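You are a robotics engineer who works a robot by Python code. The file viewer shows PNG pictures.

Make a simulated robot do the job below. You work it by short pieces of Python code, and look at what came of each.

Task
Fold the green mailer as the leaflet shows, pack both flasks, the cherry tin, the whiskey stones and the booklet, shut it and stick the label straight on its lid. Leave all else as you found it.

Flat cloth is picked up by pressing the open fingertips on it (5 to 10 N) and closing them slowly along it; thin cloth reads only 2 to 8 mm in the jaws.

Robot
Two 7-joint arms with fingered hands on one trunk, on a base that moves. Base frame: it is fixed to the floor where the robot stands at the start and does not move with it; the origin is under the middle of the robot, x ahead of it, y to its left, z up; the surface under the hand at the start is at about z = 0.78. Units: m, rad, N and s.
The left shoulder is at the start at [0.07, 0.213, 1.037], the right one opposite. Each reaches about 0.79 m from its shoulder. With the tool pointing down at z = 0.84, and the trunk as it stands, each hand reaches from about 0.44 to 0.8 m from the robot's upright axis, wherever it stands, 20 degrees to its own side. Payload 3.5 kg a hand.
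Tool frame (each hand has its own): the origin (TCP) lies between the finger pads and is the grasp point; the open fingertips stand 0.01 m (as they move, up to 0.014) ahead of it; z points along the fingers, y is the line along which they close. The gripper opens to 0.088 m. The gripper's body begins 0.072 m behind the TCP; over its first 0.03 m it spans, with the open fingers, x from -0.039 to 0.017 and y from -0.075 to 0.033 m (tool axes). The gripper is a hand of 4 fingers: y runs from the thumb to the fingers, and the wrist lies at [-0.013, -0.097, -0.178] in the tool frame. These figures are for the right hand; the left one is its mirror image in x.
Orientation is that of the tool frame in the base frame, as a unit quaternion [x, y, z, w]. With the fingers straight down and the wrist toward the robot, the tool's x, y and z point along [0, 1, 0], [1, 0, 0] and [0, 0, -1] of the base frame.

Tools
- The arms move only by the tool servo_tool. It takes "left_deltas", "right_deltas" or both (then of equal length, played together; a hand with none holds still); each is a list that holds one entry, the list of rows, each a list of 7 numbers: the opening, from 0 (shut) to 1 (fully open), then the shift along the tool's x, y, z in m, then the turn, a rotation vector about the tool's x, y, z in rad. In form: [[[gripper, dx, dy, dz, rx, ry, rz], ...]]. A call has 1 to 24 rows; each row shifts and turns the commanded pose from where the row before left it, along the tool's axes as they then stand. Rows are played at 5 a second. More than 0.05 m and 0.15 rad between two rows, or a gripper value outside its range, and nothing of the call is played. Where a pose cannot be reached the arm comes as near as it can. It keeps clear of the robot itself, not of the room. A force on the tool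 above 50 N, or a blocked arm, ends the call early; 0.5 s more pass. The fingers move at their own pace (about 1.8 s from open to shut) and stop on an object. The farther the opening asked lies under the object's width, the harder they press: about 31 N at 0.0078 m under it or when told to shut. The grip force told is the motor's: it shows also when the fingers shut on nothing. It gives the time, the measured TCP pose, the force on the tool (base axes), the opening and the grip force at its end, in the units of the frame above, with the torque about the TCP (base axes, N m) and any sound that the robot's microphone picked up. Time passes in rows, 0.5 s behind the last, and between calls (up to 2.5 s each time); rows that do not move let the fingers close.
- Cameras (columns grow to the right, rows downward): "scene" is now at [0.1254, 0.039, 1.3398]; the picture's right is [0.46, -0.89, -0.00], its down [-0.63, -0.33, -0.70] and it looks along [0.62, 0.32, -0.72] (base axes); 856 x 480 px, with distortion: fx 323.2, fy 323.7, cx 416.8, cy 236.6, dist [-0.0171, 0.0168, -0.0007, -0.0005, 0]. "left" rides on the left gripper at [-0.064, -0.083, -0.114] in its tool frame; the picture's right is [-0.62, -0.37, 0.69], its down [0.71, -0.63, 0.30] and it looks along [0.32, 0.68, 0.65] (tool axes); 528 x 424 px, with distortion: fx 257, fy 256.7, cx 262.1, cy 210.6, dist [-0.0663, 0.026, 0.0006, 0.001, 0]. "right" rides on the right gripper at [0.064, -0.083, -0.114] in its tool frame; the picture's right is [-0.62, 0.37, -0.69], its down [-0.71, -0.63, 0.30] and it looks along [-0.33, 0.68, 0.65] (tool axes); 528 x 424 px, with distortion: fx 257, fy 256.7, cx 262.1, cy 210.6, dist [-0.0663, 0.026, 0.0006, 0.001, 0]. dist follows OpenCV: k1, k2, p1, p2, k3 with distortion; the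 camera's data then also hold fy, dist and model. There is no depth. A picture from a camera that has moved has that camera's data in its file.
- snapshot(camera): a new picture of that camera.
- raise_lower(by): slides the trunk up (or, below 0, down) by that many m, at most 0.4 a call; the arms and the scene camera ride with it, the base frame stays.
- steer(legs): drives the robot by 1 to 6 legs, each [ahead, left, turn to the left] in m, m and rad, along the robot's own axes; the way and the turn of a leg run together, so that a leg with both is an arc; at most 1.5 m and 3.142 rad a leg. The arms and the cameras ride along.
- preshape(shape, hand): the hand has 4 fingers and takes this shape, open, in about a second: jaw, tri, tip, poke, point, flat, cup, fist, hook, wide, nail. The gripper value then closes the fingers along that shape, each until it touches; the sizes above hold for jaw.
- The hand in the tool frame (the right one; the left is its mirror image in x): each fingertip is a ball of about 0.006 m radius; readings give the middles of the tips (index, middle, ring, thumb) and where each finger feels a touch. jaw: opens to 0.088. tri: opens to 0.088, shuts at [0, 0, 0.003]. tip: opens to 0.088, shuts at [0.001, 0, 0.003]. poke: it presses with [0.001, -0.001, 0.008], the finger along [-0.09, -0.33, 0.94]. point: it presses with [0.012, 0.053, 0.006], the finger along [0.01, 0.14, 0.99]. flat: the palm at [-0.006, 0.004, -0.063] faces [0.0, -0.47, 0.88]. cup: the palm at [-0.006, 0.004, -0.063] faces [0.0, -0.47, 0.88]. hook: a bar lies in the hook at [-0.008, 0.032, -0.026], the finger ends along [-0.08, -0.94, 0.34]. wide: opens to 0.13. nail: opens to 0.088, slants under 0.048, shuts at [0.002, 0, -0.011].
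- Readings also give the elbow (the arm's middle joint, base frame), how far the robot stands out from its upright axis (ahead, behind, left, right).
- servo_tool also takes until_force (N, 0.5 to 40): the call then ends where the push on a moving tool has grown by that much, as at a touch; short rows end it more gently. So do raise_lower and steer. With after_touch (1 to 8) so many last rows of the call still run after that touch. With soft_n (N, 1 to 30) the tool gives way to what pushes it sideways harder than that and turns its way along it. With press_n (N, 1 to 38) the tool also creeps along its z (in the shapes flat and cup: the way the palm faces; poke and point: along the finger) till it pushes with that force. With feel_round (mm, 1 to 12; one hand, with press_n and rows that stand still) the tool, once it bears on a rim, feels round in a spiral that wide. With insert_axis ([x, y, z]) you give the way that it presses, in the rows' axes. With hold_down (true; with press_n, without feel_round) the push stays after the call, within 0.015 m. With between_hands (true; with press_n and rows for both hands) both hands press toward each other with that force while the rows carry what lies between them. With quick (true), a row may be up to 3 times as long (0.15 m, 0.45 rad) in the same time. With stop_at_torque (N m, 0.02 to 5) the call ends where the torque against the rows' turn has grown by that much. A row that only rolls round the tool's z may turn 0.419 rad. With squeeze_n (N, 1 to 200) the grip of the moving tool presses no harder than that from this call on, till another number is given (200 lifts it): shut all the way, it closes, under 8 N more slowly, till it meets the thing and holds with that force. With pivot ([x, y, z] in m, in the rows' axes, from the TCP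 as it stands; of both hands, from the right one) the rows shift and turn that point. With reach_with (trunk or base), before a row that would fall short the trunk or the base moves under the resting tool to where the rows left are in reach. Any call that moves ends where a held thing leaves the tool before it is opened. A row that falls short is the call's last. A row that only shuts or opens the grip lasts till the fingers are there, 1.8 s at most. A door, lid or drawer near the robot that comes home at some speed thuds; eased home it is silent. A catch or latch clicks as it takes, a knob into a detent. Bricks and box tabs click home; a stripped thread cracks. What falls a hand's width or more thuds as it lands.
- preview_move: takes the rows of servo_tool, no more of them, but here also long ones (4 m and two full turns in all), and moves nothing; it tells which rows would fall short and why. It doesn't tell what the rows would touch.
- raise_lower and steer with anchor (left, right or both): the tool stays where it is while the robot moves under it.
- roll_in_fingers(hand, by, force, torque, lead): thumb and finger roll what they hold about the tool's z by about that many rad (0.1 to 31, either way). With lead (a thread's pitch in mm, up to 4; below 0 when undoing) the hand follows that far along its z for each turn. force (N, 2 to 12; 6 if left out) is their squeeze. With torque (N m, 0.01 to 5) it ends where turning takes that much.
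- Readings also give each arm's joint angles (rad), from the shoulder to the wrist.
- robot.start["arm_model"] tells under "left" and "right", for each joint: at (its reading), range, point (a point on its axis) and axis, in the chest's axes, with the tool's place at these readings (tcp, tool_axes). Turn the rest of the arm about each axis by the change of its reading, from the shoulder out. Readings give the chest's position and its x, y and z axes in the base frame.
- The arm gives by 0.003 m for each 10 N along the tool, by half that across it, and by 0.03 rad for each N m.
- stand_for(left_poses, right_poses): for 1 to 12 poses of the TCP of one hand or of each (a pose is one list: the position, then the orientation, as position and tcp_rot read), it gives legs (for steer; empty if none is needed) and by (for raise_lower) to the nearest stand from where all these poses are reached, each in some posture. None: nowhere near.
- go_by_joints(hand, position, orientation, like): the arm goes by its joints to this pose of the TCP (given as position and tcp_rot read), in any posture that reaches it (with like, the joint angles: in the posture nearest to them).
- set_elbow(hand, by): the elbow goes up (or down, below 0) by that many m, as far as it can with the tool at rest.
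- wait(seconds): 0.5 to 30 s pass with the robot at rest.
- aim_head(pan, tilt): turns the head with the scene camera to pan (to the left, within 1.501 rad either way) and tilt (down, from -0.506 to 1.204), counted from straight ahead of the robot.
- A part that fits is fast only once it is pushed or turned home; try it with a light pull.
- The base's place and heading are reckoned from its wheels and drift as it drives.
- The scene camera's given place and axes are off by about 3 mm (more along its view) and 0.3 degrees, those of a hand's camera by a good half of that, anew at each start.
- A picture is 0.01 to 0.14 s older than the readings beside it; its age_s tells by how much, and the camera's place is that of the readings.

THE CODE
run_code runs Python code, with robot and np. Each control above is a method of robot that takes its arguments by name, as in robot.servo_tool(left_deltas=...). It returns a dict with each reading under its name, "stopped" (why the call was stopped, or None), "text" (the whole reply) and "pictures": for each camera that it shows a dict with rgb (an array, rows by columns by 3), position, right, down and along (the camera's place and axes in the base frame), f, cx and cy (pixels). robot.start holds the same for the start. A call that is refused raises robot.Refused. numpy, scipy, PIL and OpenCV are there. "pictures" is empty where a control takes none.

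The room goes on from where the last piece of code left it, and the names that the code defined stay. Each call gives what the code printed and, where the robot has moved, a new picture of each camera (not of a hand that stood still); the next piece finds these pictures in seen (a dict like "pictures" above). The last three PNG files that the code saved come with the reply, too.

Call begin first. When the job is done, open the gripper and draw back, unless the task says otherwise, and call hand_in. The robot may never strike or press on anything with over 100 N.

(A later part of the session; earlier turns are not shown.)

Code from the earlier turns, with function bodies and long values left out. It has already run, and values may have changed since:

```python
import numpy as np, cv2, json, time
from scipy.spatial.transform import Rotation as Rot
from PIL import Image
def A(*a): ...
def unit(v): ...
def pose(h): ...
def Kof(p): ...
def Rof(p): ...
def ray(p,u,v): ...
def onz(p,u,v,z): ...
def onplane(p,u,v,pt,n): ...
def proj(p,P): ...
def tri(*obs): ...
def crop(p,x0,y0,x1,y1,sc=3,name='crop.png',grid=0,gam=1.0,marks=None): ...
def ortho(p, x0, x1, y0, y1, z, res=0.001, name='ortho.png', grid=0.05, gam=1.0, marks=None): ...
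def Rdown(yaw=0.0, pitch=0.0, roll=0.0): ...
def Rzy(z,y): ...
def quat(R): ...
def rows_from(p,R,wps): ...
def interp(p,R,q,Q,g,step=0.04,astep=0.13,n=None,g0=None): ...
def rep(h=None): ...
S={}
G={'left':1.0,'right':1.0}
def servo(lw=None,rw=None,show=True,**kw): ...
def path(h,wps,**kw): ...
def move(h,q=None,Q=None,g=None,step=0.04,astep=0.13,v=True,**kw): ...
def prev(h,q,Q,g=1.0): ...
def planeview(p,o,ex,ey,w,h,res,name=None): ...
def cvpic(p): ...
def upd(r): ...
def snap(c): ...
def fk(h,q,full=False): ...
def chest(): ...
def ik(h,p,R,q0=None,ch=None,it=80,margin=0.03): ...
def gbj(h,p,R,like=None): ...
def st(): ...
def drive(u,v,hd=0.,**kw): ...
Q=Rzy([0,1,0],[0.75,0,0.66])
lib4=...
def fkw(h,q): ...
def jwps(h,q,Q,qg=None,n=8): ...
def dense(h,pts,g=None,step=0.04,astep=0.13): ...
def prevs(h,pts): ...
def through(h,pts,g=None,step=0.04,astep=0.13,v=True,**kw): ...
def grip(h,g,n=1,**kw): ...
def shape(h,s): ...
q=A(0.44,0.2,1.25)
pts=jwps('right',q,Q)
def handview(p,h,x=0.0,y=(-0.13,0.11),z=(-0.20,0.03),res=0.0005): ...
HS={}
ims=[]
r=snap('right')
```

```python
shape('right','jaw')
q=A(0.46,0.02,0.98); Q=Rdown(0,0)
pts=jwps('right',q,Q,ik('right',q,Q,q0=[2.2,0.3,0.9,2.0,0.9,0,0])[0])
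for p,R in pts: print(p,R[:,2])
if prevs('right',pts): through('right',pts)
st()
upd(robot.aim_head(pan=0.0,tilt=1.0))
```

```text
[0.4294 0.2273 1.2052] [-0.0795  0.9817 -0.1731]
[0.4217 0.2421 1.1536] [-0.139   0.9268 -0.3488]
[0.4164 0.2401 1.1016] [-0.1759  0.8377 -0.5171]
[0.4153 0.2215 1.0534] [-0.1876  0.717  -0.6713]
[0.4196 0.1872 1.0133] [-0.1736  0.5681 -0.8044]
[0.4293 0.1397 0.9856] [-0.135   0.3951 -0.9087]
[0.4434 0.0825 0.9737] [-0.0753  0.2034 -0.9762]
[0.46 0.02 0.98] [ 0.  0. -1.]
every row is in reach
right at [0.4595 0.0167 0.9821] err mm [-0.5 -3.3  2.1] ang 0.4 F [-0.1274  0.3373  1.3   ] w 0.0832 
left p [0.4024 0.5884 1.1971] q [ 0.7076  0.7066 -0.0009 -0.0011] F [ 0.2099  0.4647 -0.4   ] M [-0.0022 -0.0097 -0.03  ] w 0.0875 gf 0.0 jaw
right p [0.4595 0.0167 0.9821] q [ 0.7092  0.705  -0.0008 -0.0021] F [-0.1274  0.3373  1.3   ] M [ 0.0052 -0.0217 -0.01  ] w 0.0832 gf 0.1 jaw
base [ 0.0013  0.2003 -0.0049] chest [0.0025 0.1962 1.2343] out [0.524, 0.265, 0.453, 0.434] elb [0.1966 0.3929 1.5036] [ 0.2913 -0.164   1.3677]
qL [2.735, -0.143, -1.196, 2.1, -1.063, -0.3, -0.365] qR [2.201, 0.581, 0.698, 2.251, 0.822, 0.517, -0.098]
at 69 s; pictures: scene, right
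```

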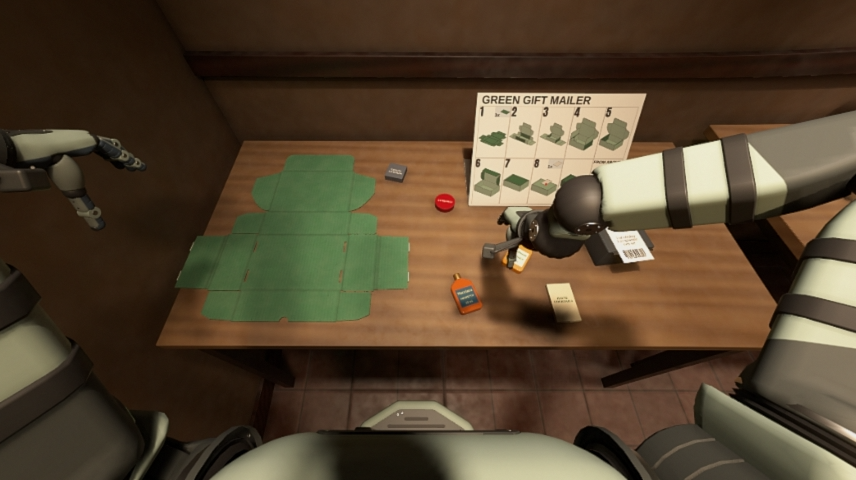

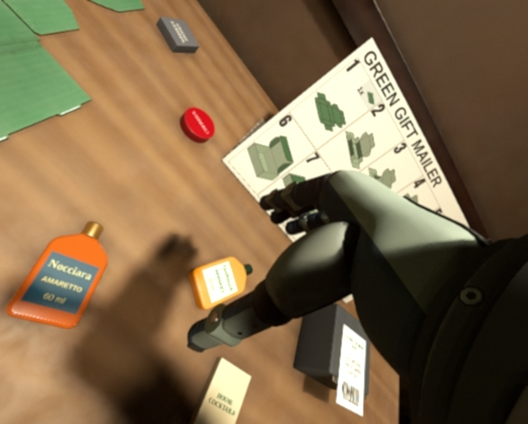

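```python
r=snap('right'); s=snap('scene')
ims=[]
for p in (r,s):
    ims.append(np.hstack([ortho(p,0.36,0.50,0.01,0.14,z,0.0003,None,0.02) for z in (0.78,0.795,0.805)]))
Image.fromarray(np.vstack(ims)).save('a.png')
R1=r; S1=s
```

```text
at 69 s; pictures: a.png
```

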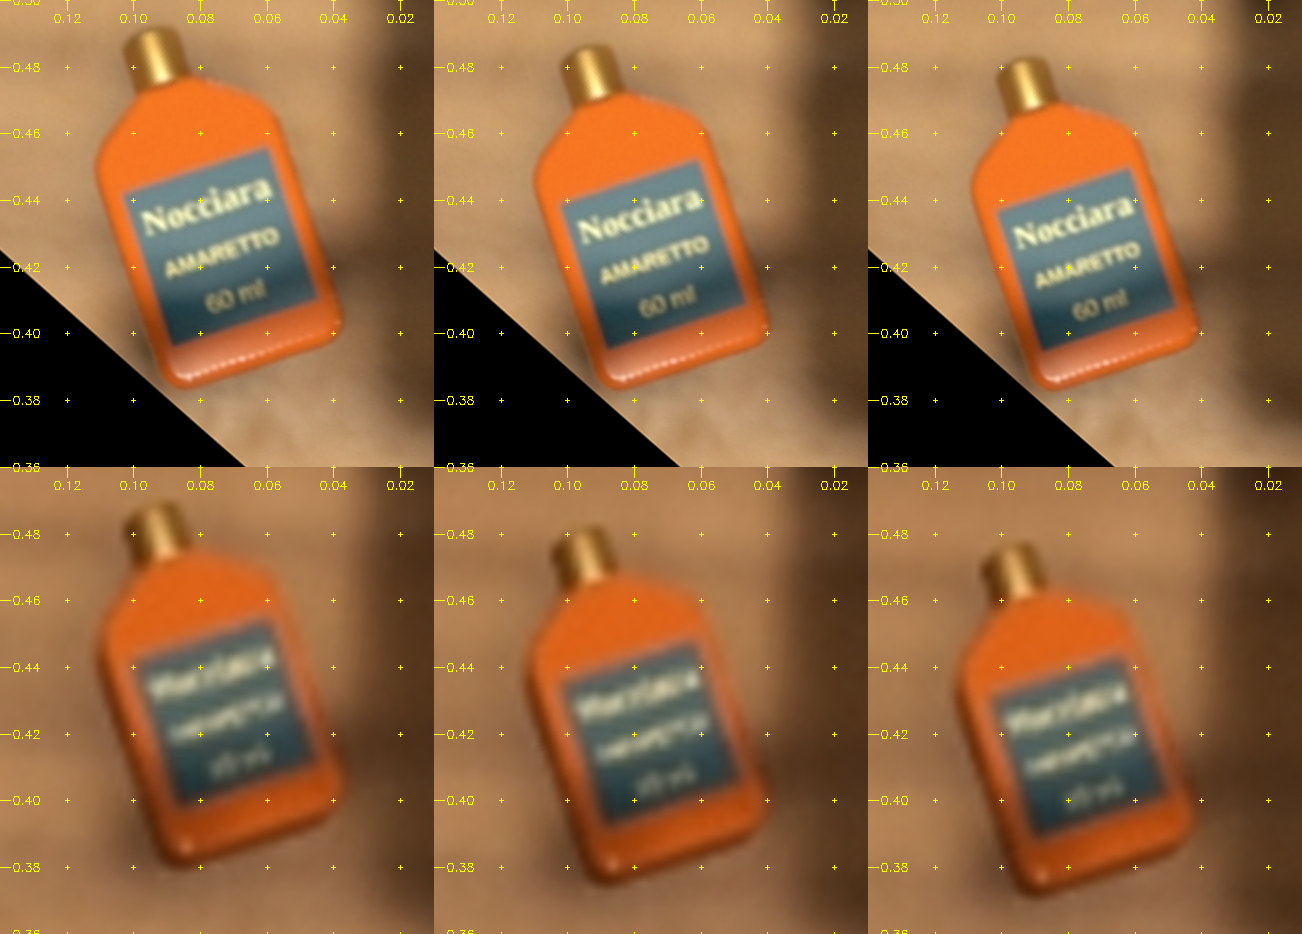

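```python
for yaw in (107,-73):
    for p in ([0.428,0.074,0.795],[0.40,-0.30,0.80]):
        q,e,a,pts=ik('right',p,Rdown(yaw)); print(yaw,p,q,round(e,4),round(a,3),pts[3])
lib5=r'''
def tips(h):
    p,R=pose(h); return p+np.array(S[h+'_fingertips'])@R.T
def touch(h,d,dist,f=2.0,step=0.004,Q=None,v=True,**kw):
    p,R=pose(h); Q=R if Q is None else Q
    n=int(np.ceil(dist/step)); 
    r=path(h,interp(p,R,p+unit(d)*dist,Q,G[h],n=n),until_force=f,**kw)
    if v: print(h,'touch ->',pose(h)[0],'F',S[h+'_contact_force'],'|',r['stopped'])
    return r
def extra():
    for k,v in S['last'].items():
        if any(w in k for w in('touch','sound','heard','feel','mean','mic')): print('  ',k,':',v)
'''
open('lib5.py','w').write(lib5); exec(lib5)
move('right',[0.45,0.0,0.88],Rdown(45))
move('right',[0.40,-0.03,0.82],Rdown(90))
r=touch('right',[0,0,-1],0.05,2.0); print(r['text']); print(tips('right'))
```

```text
107 [0.428, 0.074, 0.795] [ 1.6136  0.3973  0.5016  1.461  -0.0141 -0.5405 -2.1372] 0.0 0.0 [ 0.347  -0.1202  1.2207]
107 [0.4, -0.3, 0.8] [ 1.2545  0.8407  0.4802  0.515  -0.1217 -1.4385 -2.5982] 0.0001 0.0 [ 0.2569 -0.2295  1.1454]
-73 [0.428, 0.074, 0.795] [ 1.4978 -0.1778  0.7356  1.4026  1.3767  0.0992  1.3506] 0.0001 0.0 [0.3539 0.0524 1.192 ]
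-73 [0.4, -0.3, 0.8] [1.7274 0.8825 0.3987 1.6376 0.8065 0.5441 0.4913] 0.0 0.0 [ 0.2662 -0.2395  1.2383]
right at [0.4521 0.0003 0.8792] err mm [ 2.1  0.3 -0.8] ang 0.5 F [-0.0374  0.727  -0.2   ] w 0.0832 
right at [ 0.3984 -0.0285  0.8193] err mm [-1.6  1.5 -0.7] ang 0.3 F [-0.1573  0.6521 -0.3   ] w 0.0832 
right touch -> [ 0.3979 -0.0281  0.7897] F [-0.0075  0.4122  0.    ] | stopped in row 10 (right hand): the force on the tool changed by as much as was asked; the commanded pose now lies on the row's line, as far along as the tool got
t: 75.6
left_position: [0.2603, 0.6634, 1.1969]
left_tcp_rot: [0.623, 0.782, 0.0, -0.002]
left_contact_force: [-0.2, 0.1, -0.5]
left_moment: [-0.01, -0.03, 0.01]
left_grip_width: 0.0875
left_grip_force: 0.1
left_shape: jaw
left_fingertips: [[-0.0045, 0.049, 0.0015], [0.0094, 0.0499, 0.0027], [0.0233, 0.0498, -0.0001], [0.0, -0.0504, 0.001]]
left_joint angles: [2.738, -0.145, -1.197, 2.096, -1.065, -0.305, -0.361]
left_elbow: [0.1003, 0.4257, 1.4997]
right_position: [0.394, 0.0621, 0.7897]
right_tcp_rot: [-0.111, 0.994, 0.004, -0.001]
right_contact_force: [-0.1, 0.4, 0.0]
right_moment: [-0.01, -0.02, -0.03]
right_grip_width: 0.0832
right_grip_force: 0.1
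right_shape: jaw
right_fingertips: [[0.0049, 0.05, 0.0023], [-0.0094, 0.0499, 0.0033], [-0.0237, 0.0497, -0.0001], [0.0001, -0.05, 0.0009]]
right_touch: [-, [-0.0059, 0.0536, 0.01], -, -]
right_joint angles: [1.674, 0.73, 0.38, 1.641, -0.084, -0.414, -2.154]
right_elbow: [0.3357, -0.1347, 1.2317]
right joints allow a turn about the tool's z of: [1.745, -1.92]
trunk travel left (down, up): [-0.796, 0.044]
robot x, y, heading: [-0.0438, 0.1955, 0.222]
stands out: [0.465, 0.265, 0.453, 0.477]
chest position: [-0.0409, 0.1918, 1.2324]
chest axes: [[0.975, 0.2221, -0.0029], [-0.2221, 0.975, 0.0003], [0.0029, 0.0003, 1.0]]
head pan, tilt: [-0.002, 0.998]
stopped in row 10 (right hand): the force on the tool changed by as much as was asked; the commanded pose now lies on the row's line, as far along as the tool got
[[ 0.3932  0.0219  0.7878]
 [ 0.4075  0.0218  0.7868]
 [ 0.4218  0.0215  0.7902]
 [ 0.3976 -0.0781  0.7884]]
at 76 s; pictures: scene, right
```

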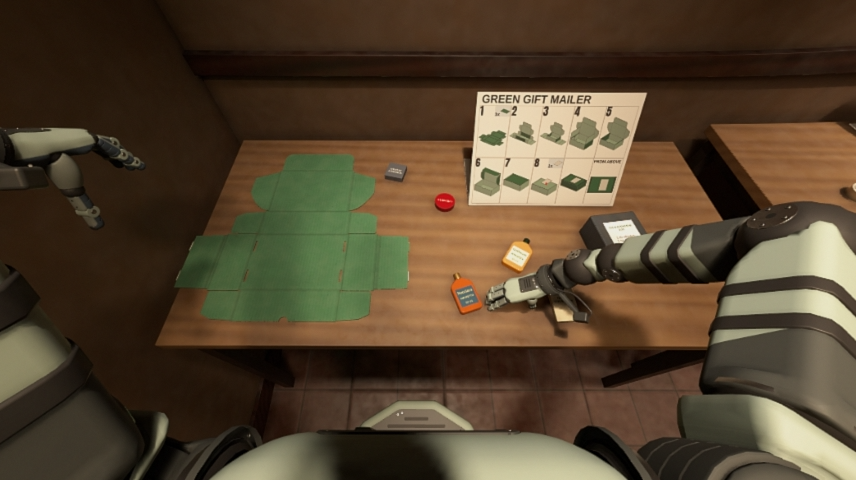

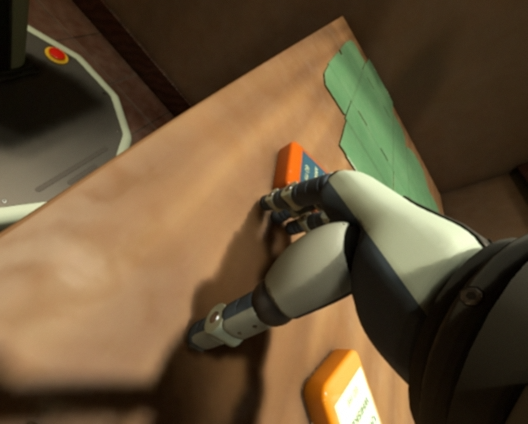

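```python
move('right',[0.40,-0.03,0.85],Rdown(90))
Q=Rdown(107)
move('right',[0.426,0.0735,0.85],Q)
move('right',[0.426,0.0735,0.83],Q)
r=touch('right',[0,0,-1],0.0355,3.0,step=0.005)
print(S.get('right_touch'))
```

```text
right at [ 0.4008 -0.0306  0.8502] err mm [ 0.8 -0.6  0.2] ang 0.3 F [ 0.0824 -0.5322 -0.1   ] w 0.0832 
right at [0.4272 0.0747 0.8493] err mm [ 1.2  1.2 -0.7] ang 0.3 F [0.09   0.3897 0.2   ] w 0.0832 
right at [0.4254 0.0728 0.8291] err mm [-0.6 -0.7 -0.9] ang 0.2 F [0.105  0.8994 0.4   ] w 0.0832 
right touch -> [0.4249 0.0733 0.7955] F [-0.4047  0.9145 -0.2   ] | None
[None, [-0.0059, 0.0536, 0.01], None, None]
at 81 s; pictures: scene, right
```

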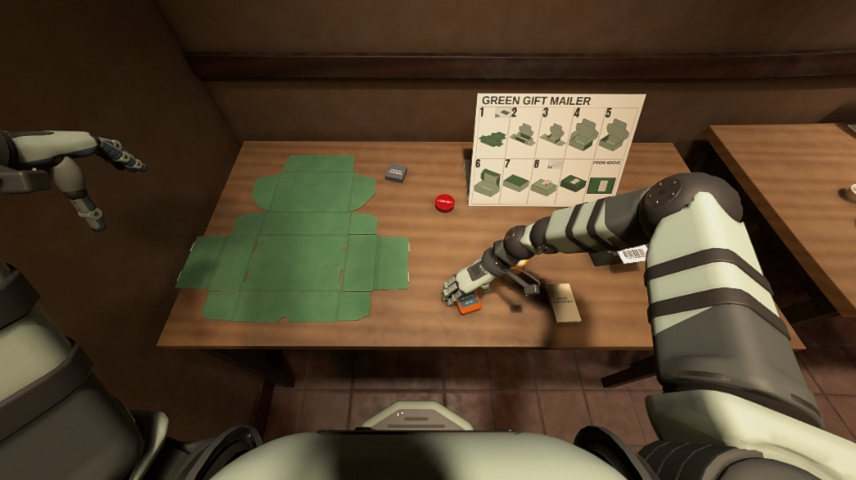

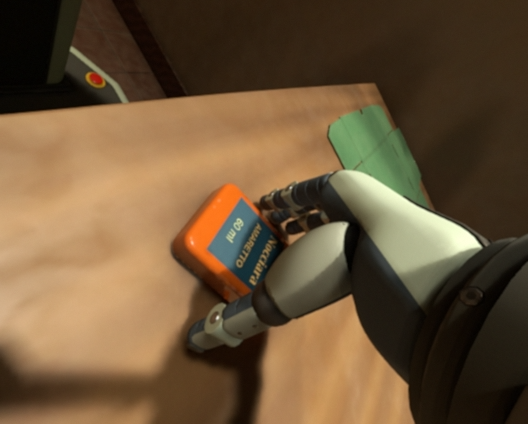

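```python
_upd0=upd
def upd(r):
    if 'left_position' in r:
        for k in ('left_touch','right_touch'): S[k]=None
    new=[k for k in r if k not in KNOWN]
    for k in new: print('   >>',k,':',r[k])
    return _upd0(r)
KNOWN=set(S.keys())|{'pictures','text','left_touch','right_touch',"left joints allow a turn about the tool's z of"}
def tch(h):
    p,R=pose(h); t=S.get(h+'_touch')
    if not t: return None
    return {n:np.round(p+R@np.array(a),4) for n,a in zip('IMRT',t) if a is not None}
move('right',[0.426,0.0735,0.7935],Q)
r=grip('right',0.0,squeeze_n=15); rep('right'); print(S['right_touch'],S['right_fingertips'])
move('right',[0.426,0.0735,0.87],Q,step=0.015)
upd(robot.wait(seconds=1.0)); rep('right')
```

```text
right at [0.4254 0.0719 0.7927] err mm [-0.6 -1.6 -0.8] ang 0.5 F [-0.2998  0.4797  1.3   ] w 0.0832 
right p [0.4252 0.072  0.7927] q [-0.1501  0.9887  0.003   0.0003] F [ 0.5171 -0.4273 -0.3   ] M [-0.0172  0.0142  0.    ] w 0.0532 gf 14.7 jaw
[[0.0048, 0.028, 0.0033], [-0.0087, 0.0276, 0.0027], None, [-0.0004, -0.0292, 0.0025]] [[0.005, 0.0328, 0.0033], [-0.008, 0.0315, 0.0031], [-0.0221, 0.0313, -0.0001], [-0.0001, -0.0339, 0.0032]]
right at [0.4289 0.074  0.8697] err mm [ 2.9  0.5 -0.3] ang 0.4 F [ 0.1274 -0.3373 -0.7   ] w 0.0499 
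right p [0.4292 0.0744 0.8697] q [-0.1511  0.9885 -0.0011  0.0009] F [-0.1199 -0.0749 -1.2   ] M [ 0.0097 -0.0022  0.04  ] w 0.0484 gf 15.1 jaw
at 86 s; pictures: scene, right
```

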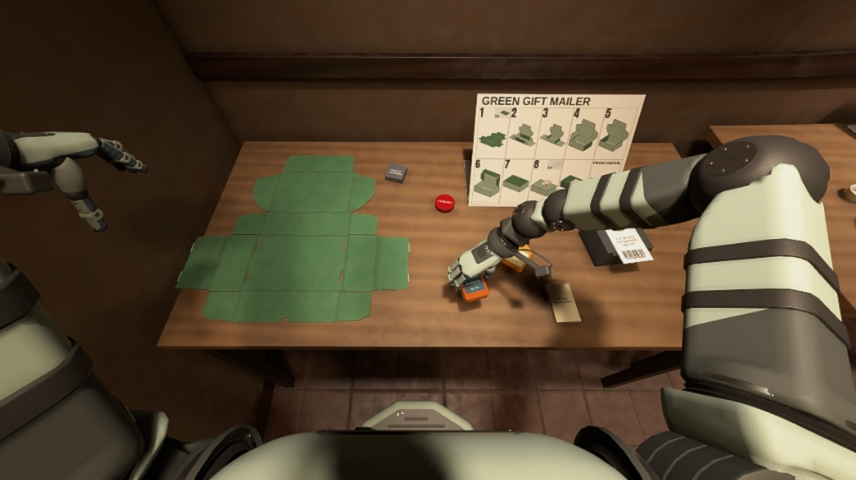

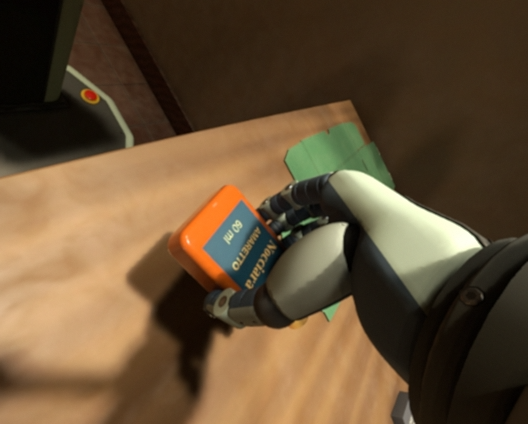

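```python
print(S['right_touch'],S['right_fingertips'])
move('right',[0.39,0.074,0.88],Rdown(90),step=0.02)
drive(0.0,-0.15,0.0)
print(S['right_touch'],S['right_fingertips'])
```

```text
[[0.005, 0.0287, 0.0029], [-0.0092, 0.0277, 0.0037], [-0.0229, 0.0268, -0.0002], [0.0, -0.0276, 0.003]] [[0.0053, 0.0319, 0.0028], [-0.0088, 0.0308, 0.0021], [-0.0225, 0.032, 0.0004], [0.0002, -0.0318, 0.0029]]
right at [0.388  0.0728 0.8815] err mm [-2.  -1.2  1.5] ang 0.3 F [-0.3973 -0.8319 -0.6   ] w 0.0485 
left p [0.4015 0.242  1.1979] q [ 0.7076  0.7066  0.0002 -0.002 ] F [-1.2592 -0.1198 -0.3   ] M [-0.0345  0.0285 -0.01  ] w 0.0875 gf 0.1 jaw
right p [ 0.3874 -0.2722  0.8807] q [ 0.0003  1.      0.0012 -0.0019] F [-0.1424 -0.1724 -0.7   ] M [ 0.0097 -0.0022 -0.01  ] w 0.0487 gf 15.3 jaw
base [-0.0038 -0.1491  0.0001] chest [ 0.0025 -0.15    1.2388] out [0.465, 0.265, 0.452, 0.448] elb [0.1969 0.0505 1.5035] [ 0.313  -0.5212  1.2954]
qL [2.731, -0.141, -1.194, 2.107, -1.059, -0.291, -0.374] qR [1.913, 0.611, 0.473, 1.967, 0.042, -0.206, -1.913]
[[0.005, 0.0279, 0.0032], [-0.0085, 0.0285, 0.0038], [-0.0228, 0.0265, -0.0006], [-0.001, -0.0277, 0.0024]] [[0.0058, 0.0316, 0.0041], [-0.0088, 0.0308, 0.0021], [-0.0225, 0.032, 0.0004], [-0.0003, -0.0318, 0.0027]]
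at 90 s; pictures: scene, right, left
```

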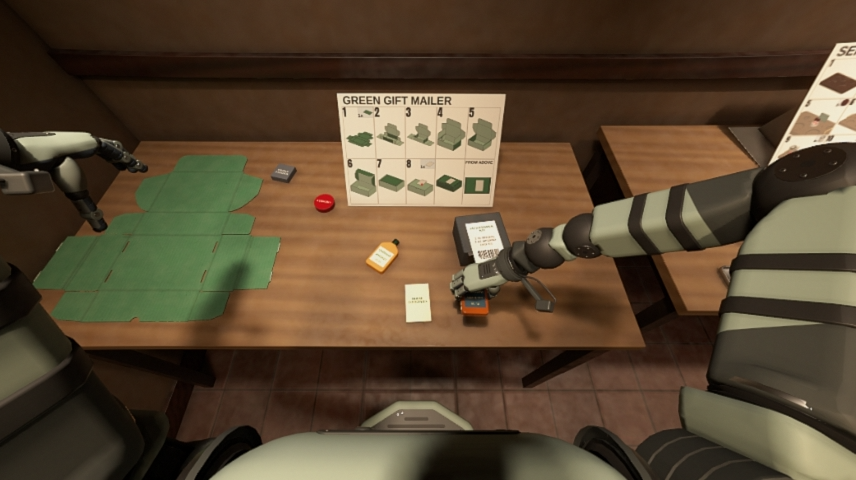

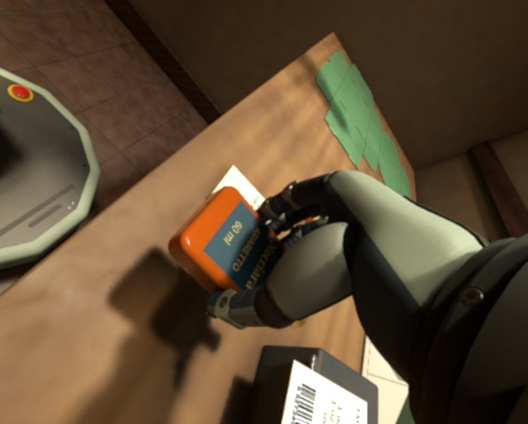

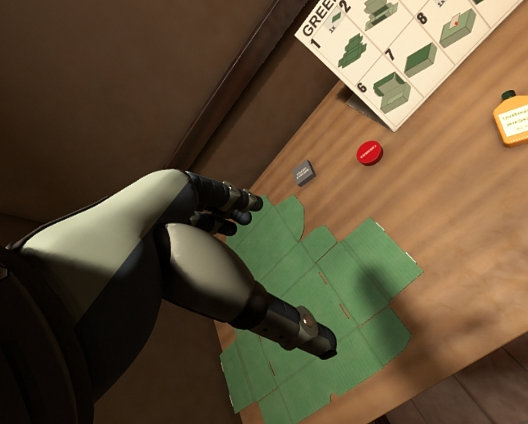

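```python
Q=Rdown(90)
move('right',[0.385,-0.39,0.86],Q,step=0.025)
move('right',[0.385,-0.39,0.805],Q,step=0.015)
touch('right',[0,0,-1],0.02,2.0,step=0.002)
grip('right',0.85); rep('right')
move('right',[0.385,-0.39,0.88],Q,step=0.02)
move('right',[0.46,-0.17,0.95],Rdown(20),g=1.0)
r=snap('right'); s=snap('scene')
ims=[]
for p in (r,s):
    ims.append(np.hstack([ortho(p,0.46,0.62,-0.14,0.0,z,0.0003,None,0.02) for z in (0.78,0.79,0.80)]))
Image.fromarray(np.vstack(ims)).save('a.png')
```

```text
right at [ 0.3851 -0.3895  0.8613] err mm [0.1 0.5 1.3] ang 0.3 F [ 0.6222  0.4721 -0.4   ] w 0.0498 
right at [ 0.3849 -0.3894  0.8034] err mm [-0.1  0.6 -1.6] ang 0.2 F [ 0.2099  0.4647 -0.9   ] w 0.0498 
   >> stopped in row 8 (right hand) : the force on the tool changed by as much as was asked; the commanded pose now lies on the row's line, as far along as the tool got
right touch -> [ 0.3842 -0.3905  0.7922] F [0.5772 0.2773 0.    ] | stopped in row 8 (right hand): the force on the tool changed by as much as was asked; the commanded pose now lies on the row's line, as far along as the tool got
right p [ 0.3842 -0.39    0.7924] q [0.0003 1.     0.0009 0.0011] F [ 0.622 -0.862  0.3  ] M [0.0022 0.0097 0.02  ] w 0.0757 gf 0.1 jaw
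right at [ 0.3848 -0.3904  0.8803] err mm [-0.2 -0.4  0.3] ang 0.4 F [ 0.045   0.1949 -0.2   ] w 0.0755 
right at [ 0.4597 -0.168   0.9502] err mm [-0.3  2.   0.2] ang 0.1 F [-0.652   1.1768 -0.2   ] w 0.0827
at 101 s; pictures: scene, right, a.png
```

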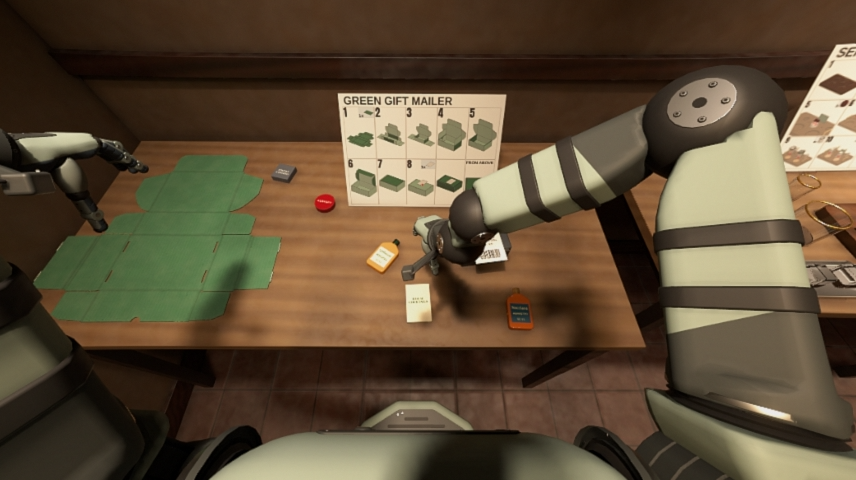

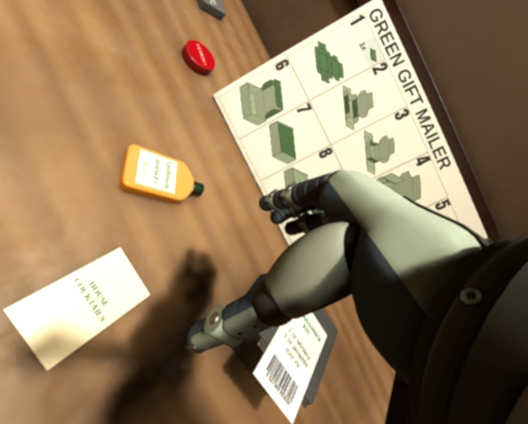

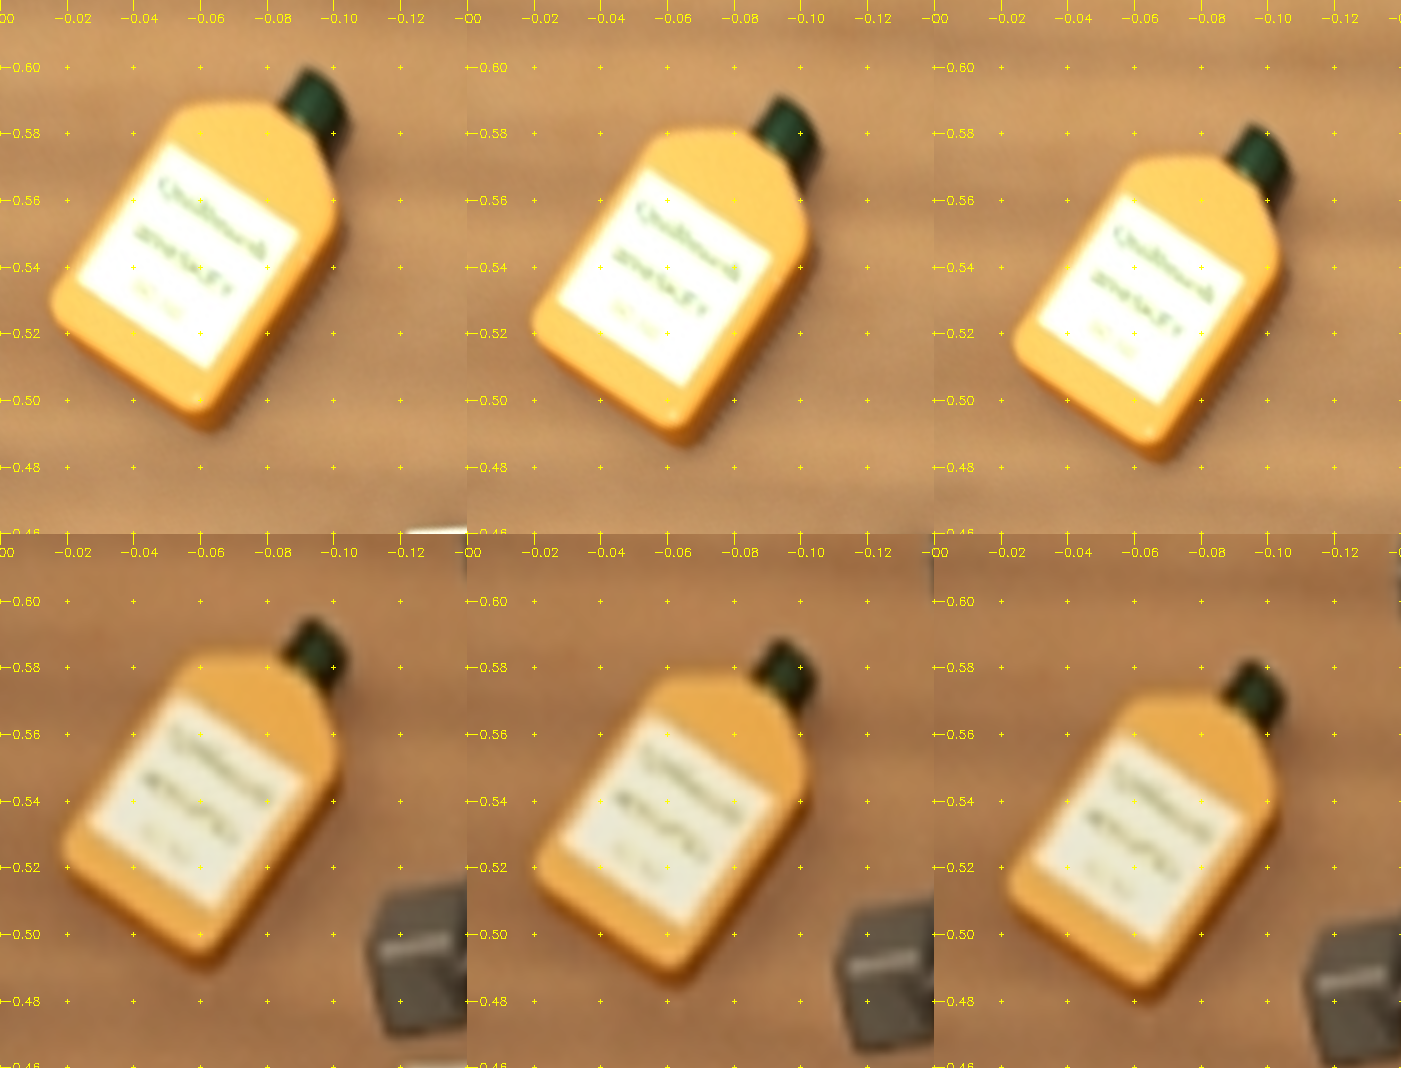

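```python
Q=Rdown(56.5); c=A(0.532,-0.063,0)
move('right',c+A(0,0,0.86),Q)
move('right',c+A(0,0,0.825),Q)
touch('right',[0,0,-1],pose('right')[0][2]-0.7935,3.0,step=0.005)
grip('right',0.0,squeeze_n=15); rep('right'); print(S['right_touch'])
move('right',c+A(0,0,0.87),Q,step=0.015)
print(S['right_touch'])
if 0.045<S['right_grip_width']<0.06:
    Q=Rdown(90)
    move('right',[0.40,-0.15,0.88],Q,step=0.025)
    move('right',[0.385,-0.28,0.86],Q,step=0.025)
    move('right',[0.385,-0.28,0.805],Q,step=0.015)
    touch('right',[0,0,-1],0.02,2.0,step=0.002)
    grip('right',0.85); rep('right')
    move('right',[0.385,-0.28,0.88],Q,step=0.02)
    move('right',[0.58,0.0,0.93],Rdown(20),g=1.0)
    r=snap('right'); s=snap('scene')
    ims=[]
    for p in (r,s):
        ims.append(np.hstack([ortho(p,0.64,0.78,0.05,0.18,z,0.0003,None,0.02) for z in (0.78,0.79,0.80)]))
    Image.fromarray(np.vstack(ims)).save('a.png')
```

```text
right at [ 0.5293 -0.0622  0.8609] err mm [-2.7  0.8  0.9] ang 0.3 F [-0.3747  0.5997  0.7   ] w 0.0827 
right at [ 0.535  -0.0628  0.8239] err mm [ 3.   0.2 -1.1] ang 0.1 F [-0.8771 -1.1317  0.3   ] w 0.0827 
right touch -> [ 0.5327 -0.0643  0.795 ] F [0.7495 0.1348 0.5   ] | None
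right p [ 0.5328 -0.0643  0.7952] q [0.2883 0.9576 0.0019 0.0012] F [ 0.9219 -0.0076  0.9   ] M [ 0.0045  0.0195 -0.02  ] w 0.0504 gf 15.3 jaw
[[0.0049, 0.0309, 0.0039], [-0.0084, 0.0303, 0.0046], [-0.0231, 0.03, -0.0004], [0.0009, -0.0251, 0.003]]
right at [ 0.5331 -0.0637  0.8701] err mm [ 1.1 -0.7  0.1] ang 0.2 F [-0.2698  0.1649 -0.7   ] w 0.0488 
[[0.0053, 0.0306, 0.0041], [-0.0092, 0.0308, 0.0035], [-0.0233, 0.0302, -0.0001], [0.0005, -0.0248, 0.0029]]
right at [ 0.4    -0.1485  0.8797] err mm [ 0.   1.5 -0.3] ang 0.3 F [-0.2849 -0.3448 -0.1   ] w 0.0479 
right at [ 0.3856 -0.2796  0.8599] err mm [ 0.6  0.4 -0.1] ang 0.2 F [-0.3148 -0.03   -0.9   ] w 0.0481 
right at [ 0.3852 -0.2814  0.8057] err mm [ 0.2 -1.4  0.7] ang 0.3 F [ 0.0825  0.802  -1.3   ] w 0.0481 
   >> stopped in row 7 (right hand) : the force on the tool changed by as much as was asked; the commanded pose now lies on the row's line, as far along as the tool got
right touch -> [ 0.3852 -0.2808  0.7946] F [ 0.0149 -0.8245  0.4   ] | stopped in row 7 (right hand): the force on the tool changed by as much as was asked; the commanded pose now lies on the row's line, as far along as the tool got
right p [ 0.3851 -0.2809  0.7948] q [-0.0019  1.     -0.0003  0.003 ] F [0.4273 0.5171 0.2   ] M [-0.0337 -0.0127 -0.01  ] w 0.0744 gf 0.0 jaw
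right at [ 0.3856 -0.2792  0.8808] err mm [0.6 0.8 0.8] ang 0.5 F [ 0.1499 -0.2399 -0.4   ] w 0.0742 
right at [0.5788 0.0005 0.9282] err mm [-1.2  0.5 -1.8] ang 0.4 F [ 0.0225  0.0974 -0.9   ] w 0.0877
at 122 s; pictures: scene, right, a.png
```

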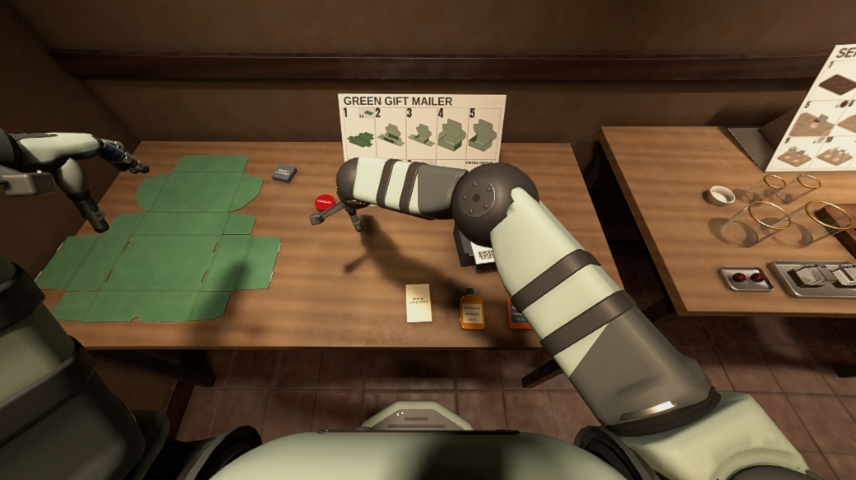

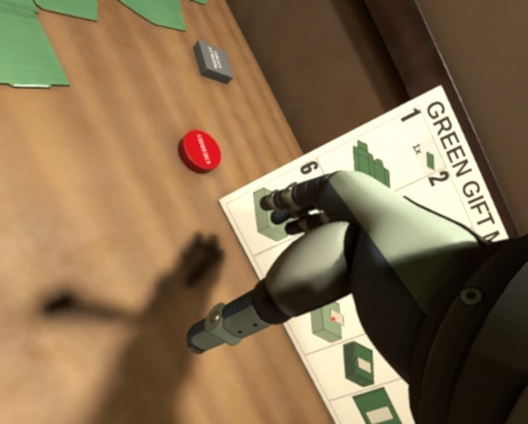

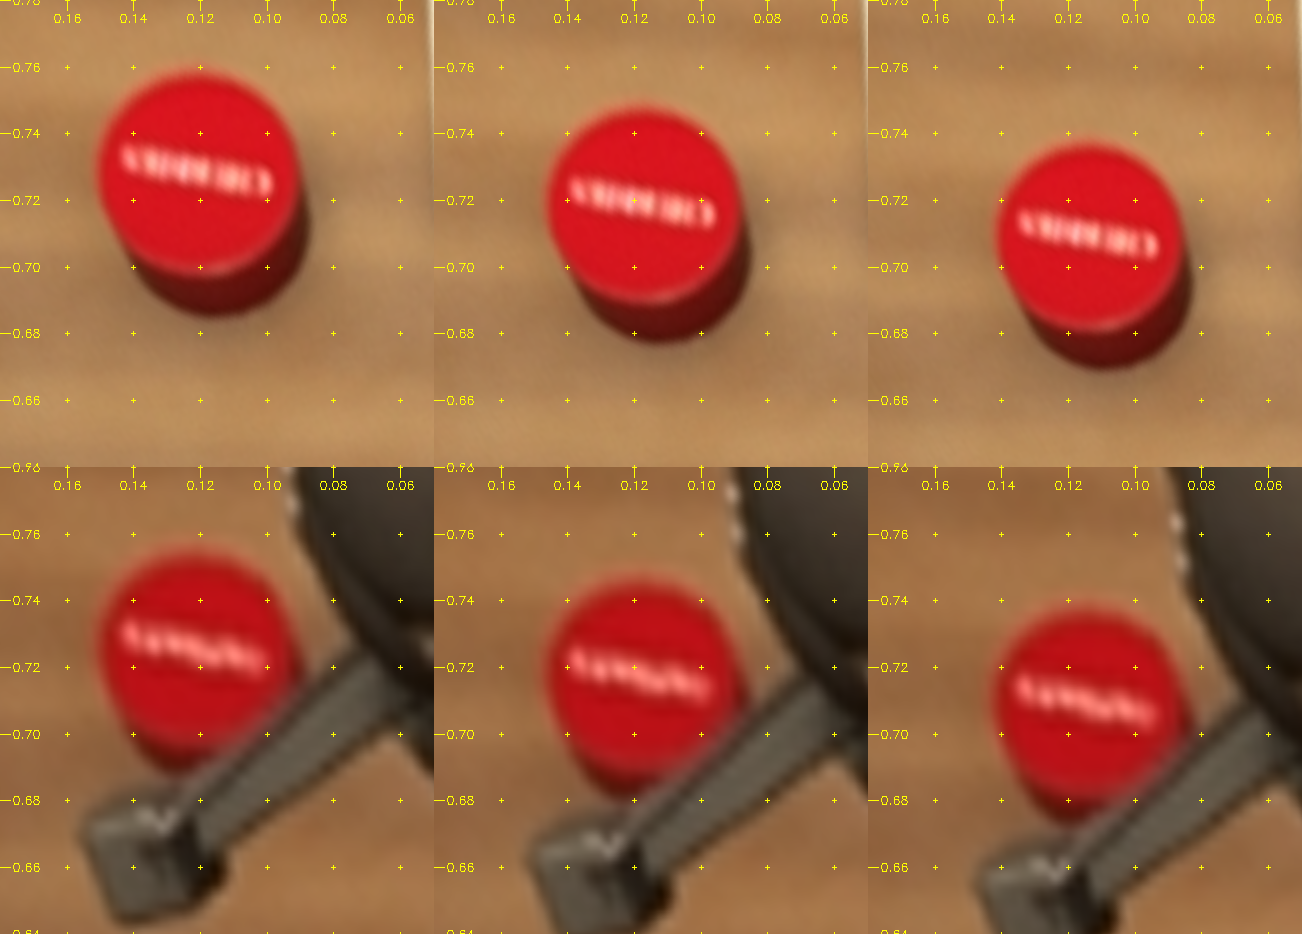

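```python
move('right',[0.50,-0.25,0.98],Rdown(10))
drive(0.03,0.17,0.0)
upd(robot.raise_lower(by=-0.07)); st()
Q=Rdown(10); c=A(0.7135,0.115,0)
print(ik('right',c+A(0,0,0.79),Q)[:3])
move('right',[0.62,0.06,0.90],Q)
r=snap('right')
ortho(r,0.64,0.90,0.02,0.32,0.795,0.0004,'a.png',0.02)
```

```text
right at [ 0.5014 -0.2492  0.9804] err mm [1.4 0.8 0.4] ang 0.3 F [-0.5322 -0.0824  0.1   ] w 0.0877 
left p [0.4331 0.563  1.1959] q [ 0.7066  0.7076 -0.0009 -0.0011] F [-0.5621  0.2324 -0.3   ] M [-0.0322  0.0382 -0.02  ] w 0.0875 gf 0.1 jaw
right p [0.5338 0.0699 0.9809] q [0.6411 0.7675 0.0007 0.0031] F [0.3298 0.5396 0.    ] M [ 0.015 -0.024 -0.02 ] w 0.0877 gf 0.1 jaw
base [ 0.0299  0.1672 -0.0039] chest [0.0359 0.1684 1.2385] out [0.568, 0.265, 0.455, 0.379] elb [0.2305 0.3666 1.5042] [ 0.3558 -0.1423  1.355 ]
qL [2.73, -0.141, -1.196, 2.107, -1.061, -0.293, -0.372] qR [2.08, 0.403, 0.826, 2.026, 0.756, 0.429, -0.255]
left p [0.4333 0.5618 1.127 ] q [ 0.7066  0.7076 -0.0009 -0.0011] F [-0.18   -0.7795 -0.4   ] M [-0.024 -0.015  0.   ] w 0.0875 gf 0.1 jaw
right p [0.5337 0.0698 0.9115] q [0.6411 0.7675 0.0016 0.0032] F [-0.0749  0.1199  0.7   ] M [-0.0097  0.0022 -0.02  ] w 0.0877 gf 0.2 jaw
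base [ 0.03    0.1671 -0.0039] chest [0.0351 0.168  1.1669] out [0.567, 0.265, 0.454, 0.38] elb [0.2318 0.3665 1.4336] [ 0.3568 -0.1411  1.2858]
qL [2.73, -0.141, -1.196, 2.103, -1.063, -0.293, -0.37] qR [2.082, 0.403, 0.829, 2.026, 0.757, 0.428, -0.255]
(array([ 1.4826, -0.0678,  0.7445,  0.6425,  0.4793, -0.0707, -0.6611]), 0.00013639441477364959, 0.0004193103339969748)
right at [0.6204 0.0614 0.9011] err mm [0.4 1.4 1.1] ang 0.5 F [ 0.3897 -0.09    0.6   ] w 0.0877
at 129 s; pictures: scene, right, left, a.png
```

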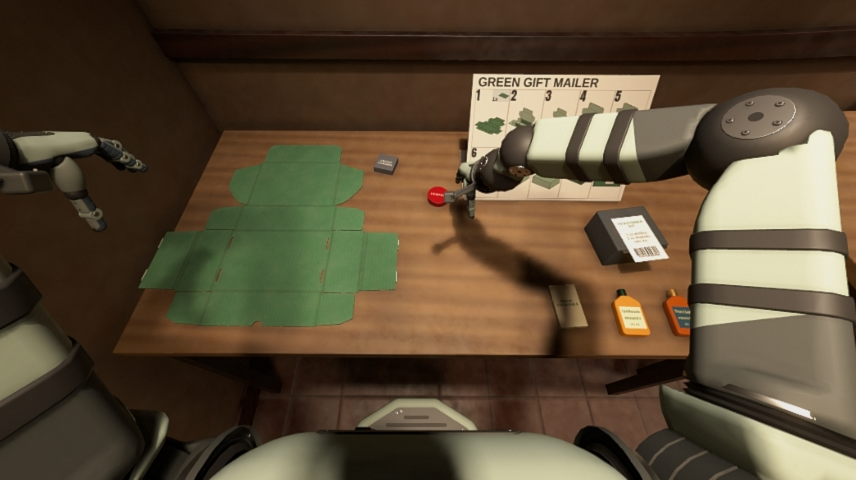

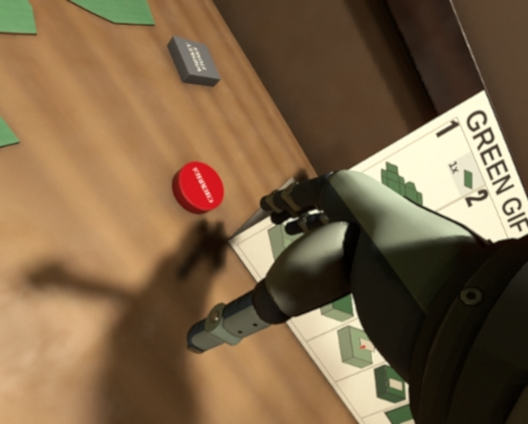

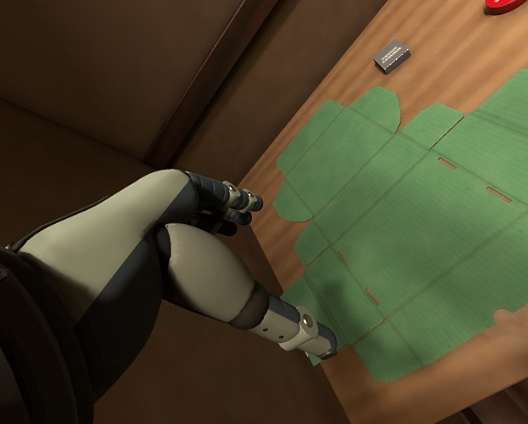

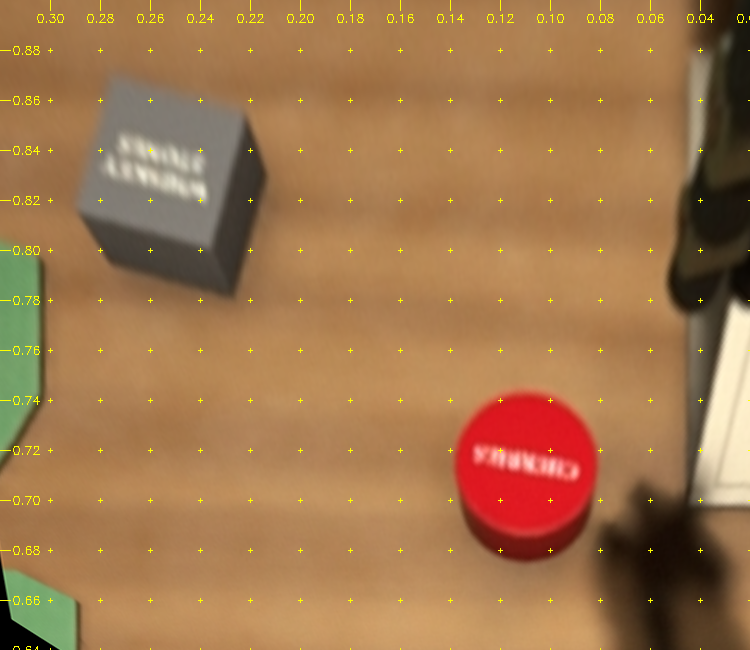

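```python
Q=Rdown(0); c=A(0.7145,0.1115,0)
move('right',[0.66,0.11,0.87],Q)
move('right',c+A(0,0,0.83),Q)
move('right',c+A(0,0,0.815),Q)
touch('right',[0,0,-1],pose('right')[0][2]-0.7915,3.0,step=0.004)
grip('right',0.0,squeeze_n=12); rep('right'); print(S['right_touch'])
move('right',c+A(-0.01,0,0.84),Q,step=0.012)
print(S['right_touch'])
if 0.04<S['right_grip_width']<0.065:
    move('right',[0.60,0.08,0.85],Q,step=0.025)
    move('right',[0.58,-0.17,0.84],Q,step=0.025)
    move('right',[0.58,-0.17,0.80],Q,step=0.015)
    touch('right',[0,0,-1],0.015,2.0,step=0.002)
    grip('right',0.9); rep('right')
    move('right',[0.58,-0.17,0.90],Q,step=0.02)
    move('right',[0.50,0.05,0.93],Rdown(20),g=1.0)
```

```text
right at [0.6612 0.1086 0.8692] err mm [ 1.2 -1.4 -0.8] ang 0.6 F [ 0.5547  0.1798 -0.2   ] w 0.0877 
right at [0.7124 0.1108 0.8289] err mm [-2.1 -0.7 -1.1] ang 0.0 F [ 0.3972 -0.5022  0.1   ] w 0.0877 
right at [0.7155 0.1121 0.8149] err mm [ 1.   0.6 -0.1] ang 0.0 F [-0.1125 -0.4872 -0.7   ] w 0.0877 
   >> stopped in row 5 (right hand) : the force on the tool changed by as much as was asked; the commanded pose now lies on the row's line, as far along as the tool got
right touch -> [0.7156 0.112  0.8028] F [-1.4167 -0.8019  2.5   ] | stopped in row 5 (right hand): the force on the tool changed by as much as was asked; the commanded pose now lies on the row's line, as far along as the tool got
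right p [0.7156 0.1115 0.8041] q [0.7072 0.707  0.     0.    ] F [-0.0225 -0.0974 -0.4   ] M [-0.0022 -0.0097 -0.02  ] w 0.0 gf 6.6 jaw
None
right at [0.7035 0.1113 0.841 ] err mm [-1.  -0.2  1. ] ang 0.1 F [ 0.5171 -0.4273  0.6   ] w 0.0 
None
at 139 s; pictures: scene, right
```

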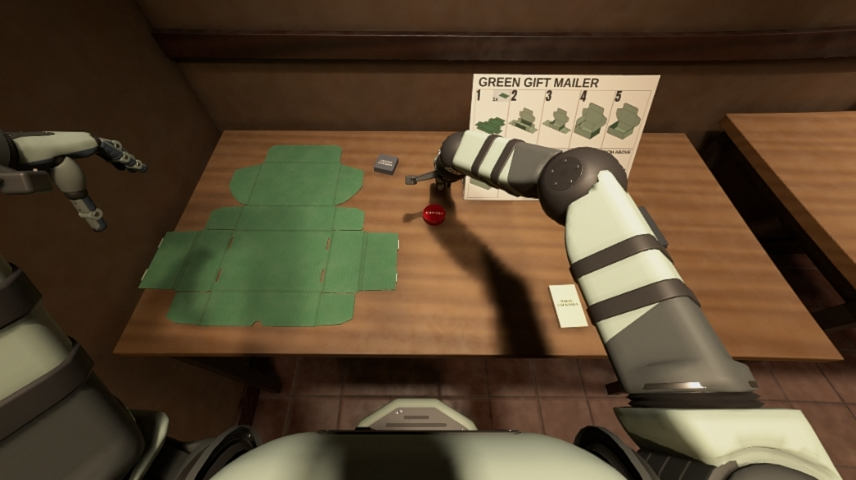

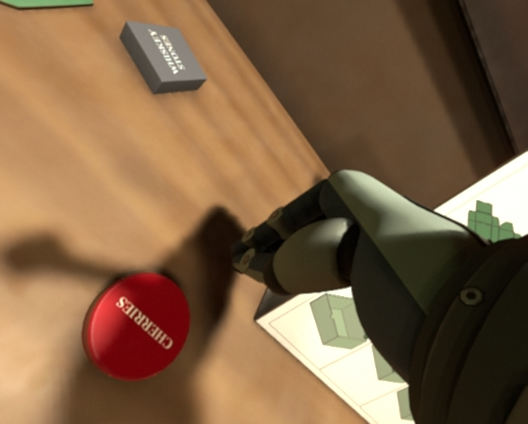

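```python
r2=snap('right'); s=snap('scene')
print(pose('right')[0], r2['position'], r['position'], r['age_s'])
print(tri((r2,136,324),(s,434,213)))
for z in (0.78,0.795,0.80): print(z,onz(r2,140,326,z),onz(s,434,213,z), onz(r,200,186,z))
print('leaflet corner',onz(r2,254,319,0.78),onz(r,229,241,0.78),tri((r2,254,319),(r,229,241)))
print('stones',tri((r2,121,38),(r,167,43)),tri((r2,170,79),(r,203,77)))
ims=[]
for p in (r2,s):
    ims.append(np.hstack([ortho(p,0.60,0.74,0.05,0.18,z,0.0003,None,0.02) for z in (0.78,0.79,0.80)]))
Image.fromarray(np.vstack(ims)).save('a.png')
```

```text
[0.7035 0.1113 0.841 ] [0.6206 0.1748 0.9545] [0.5264 0.1074 1.0154] 0.019
(array([0.6528, 0.1244, 0.7886]), [0.0016894769997311894, 0.0016894769997311176])
0.78 [0.6542 0.1207 0.78  ] [0.6603 0.1223 0.78  ] [0.7234 0.1103 0.78  ]
0.795 [0.6513 0.1253 0.795 ] [0.6491 0.1233 0.795 ] [0.7108 0.1101 0.795 ]
0.8 [0.6503 0.1269 0.8   ] [0.6454 0.1236 0.8   ] [0.7066 0.11   0.8   ]
leaflet corner [0.7087 0.0428 0.78  ] [0.7113 0.0385 0.78  ] (array([0.7123, 0.0384, 0.7763]), [0.001698369915774218, 0.0016983699157742617])
stones (array([0.7759, 0.2651, 0.8129]), [0.00015757112031046514, 0.00015757112031023347]) (array([0.8312, 0.2372, 0.7825]), [0.00590440282353639, 0.0059044028235364435])
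at 140 s; pictures: a.png
```

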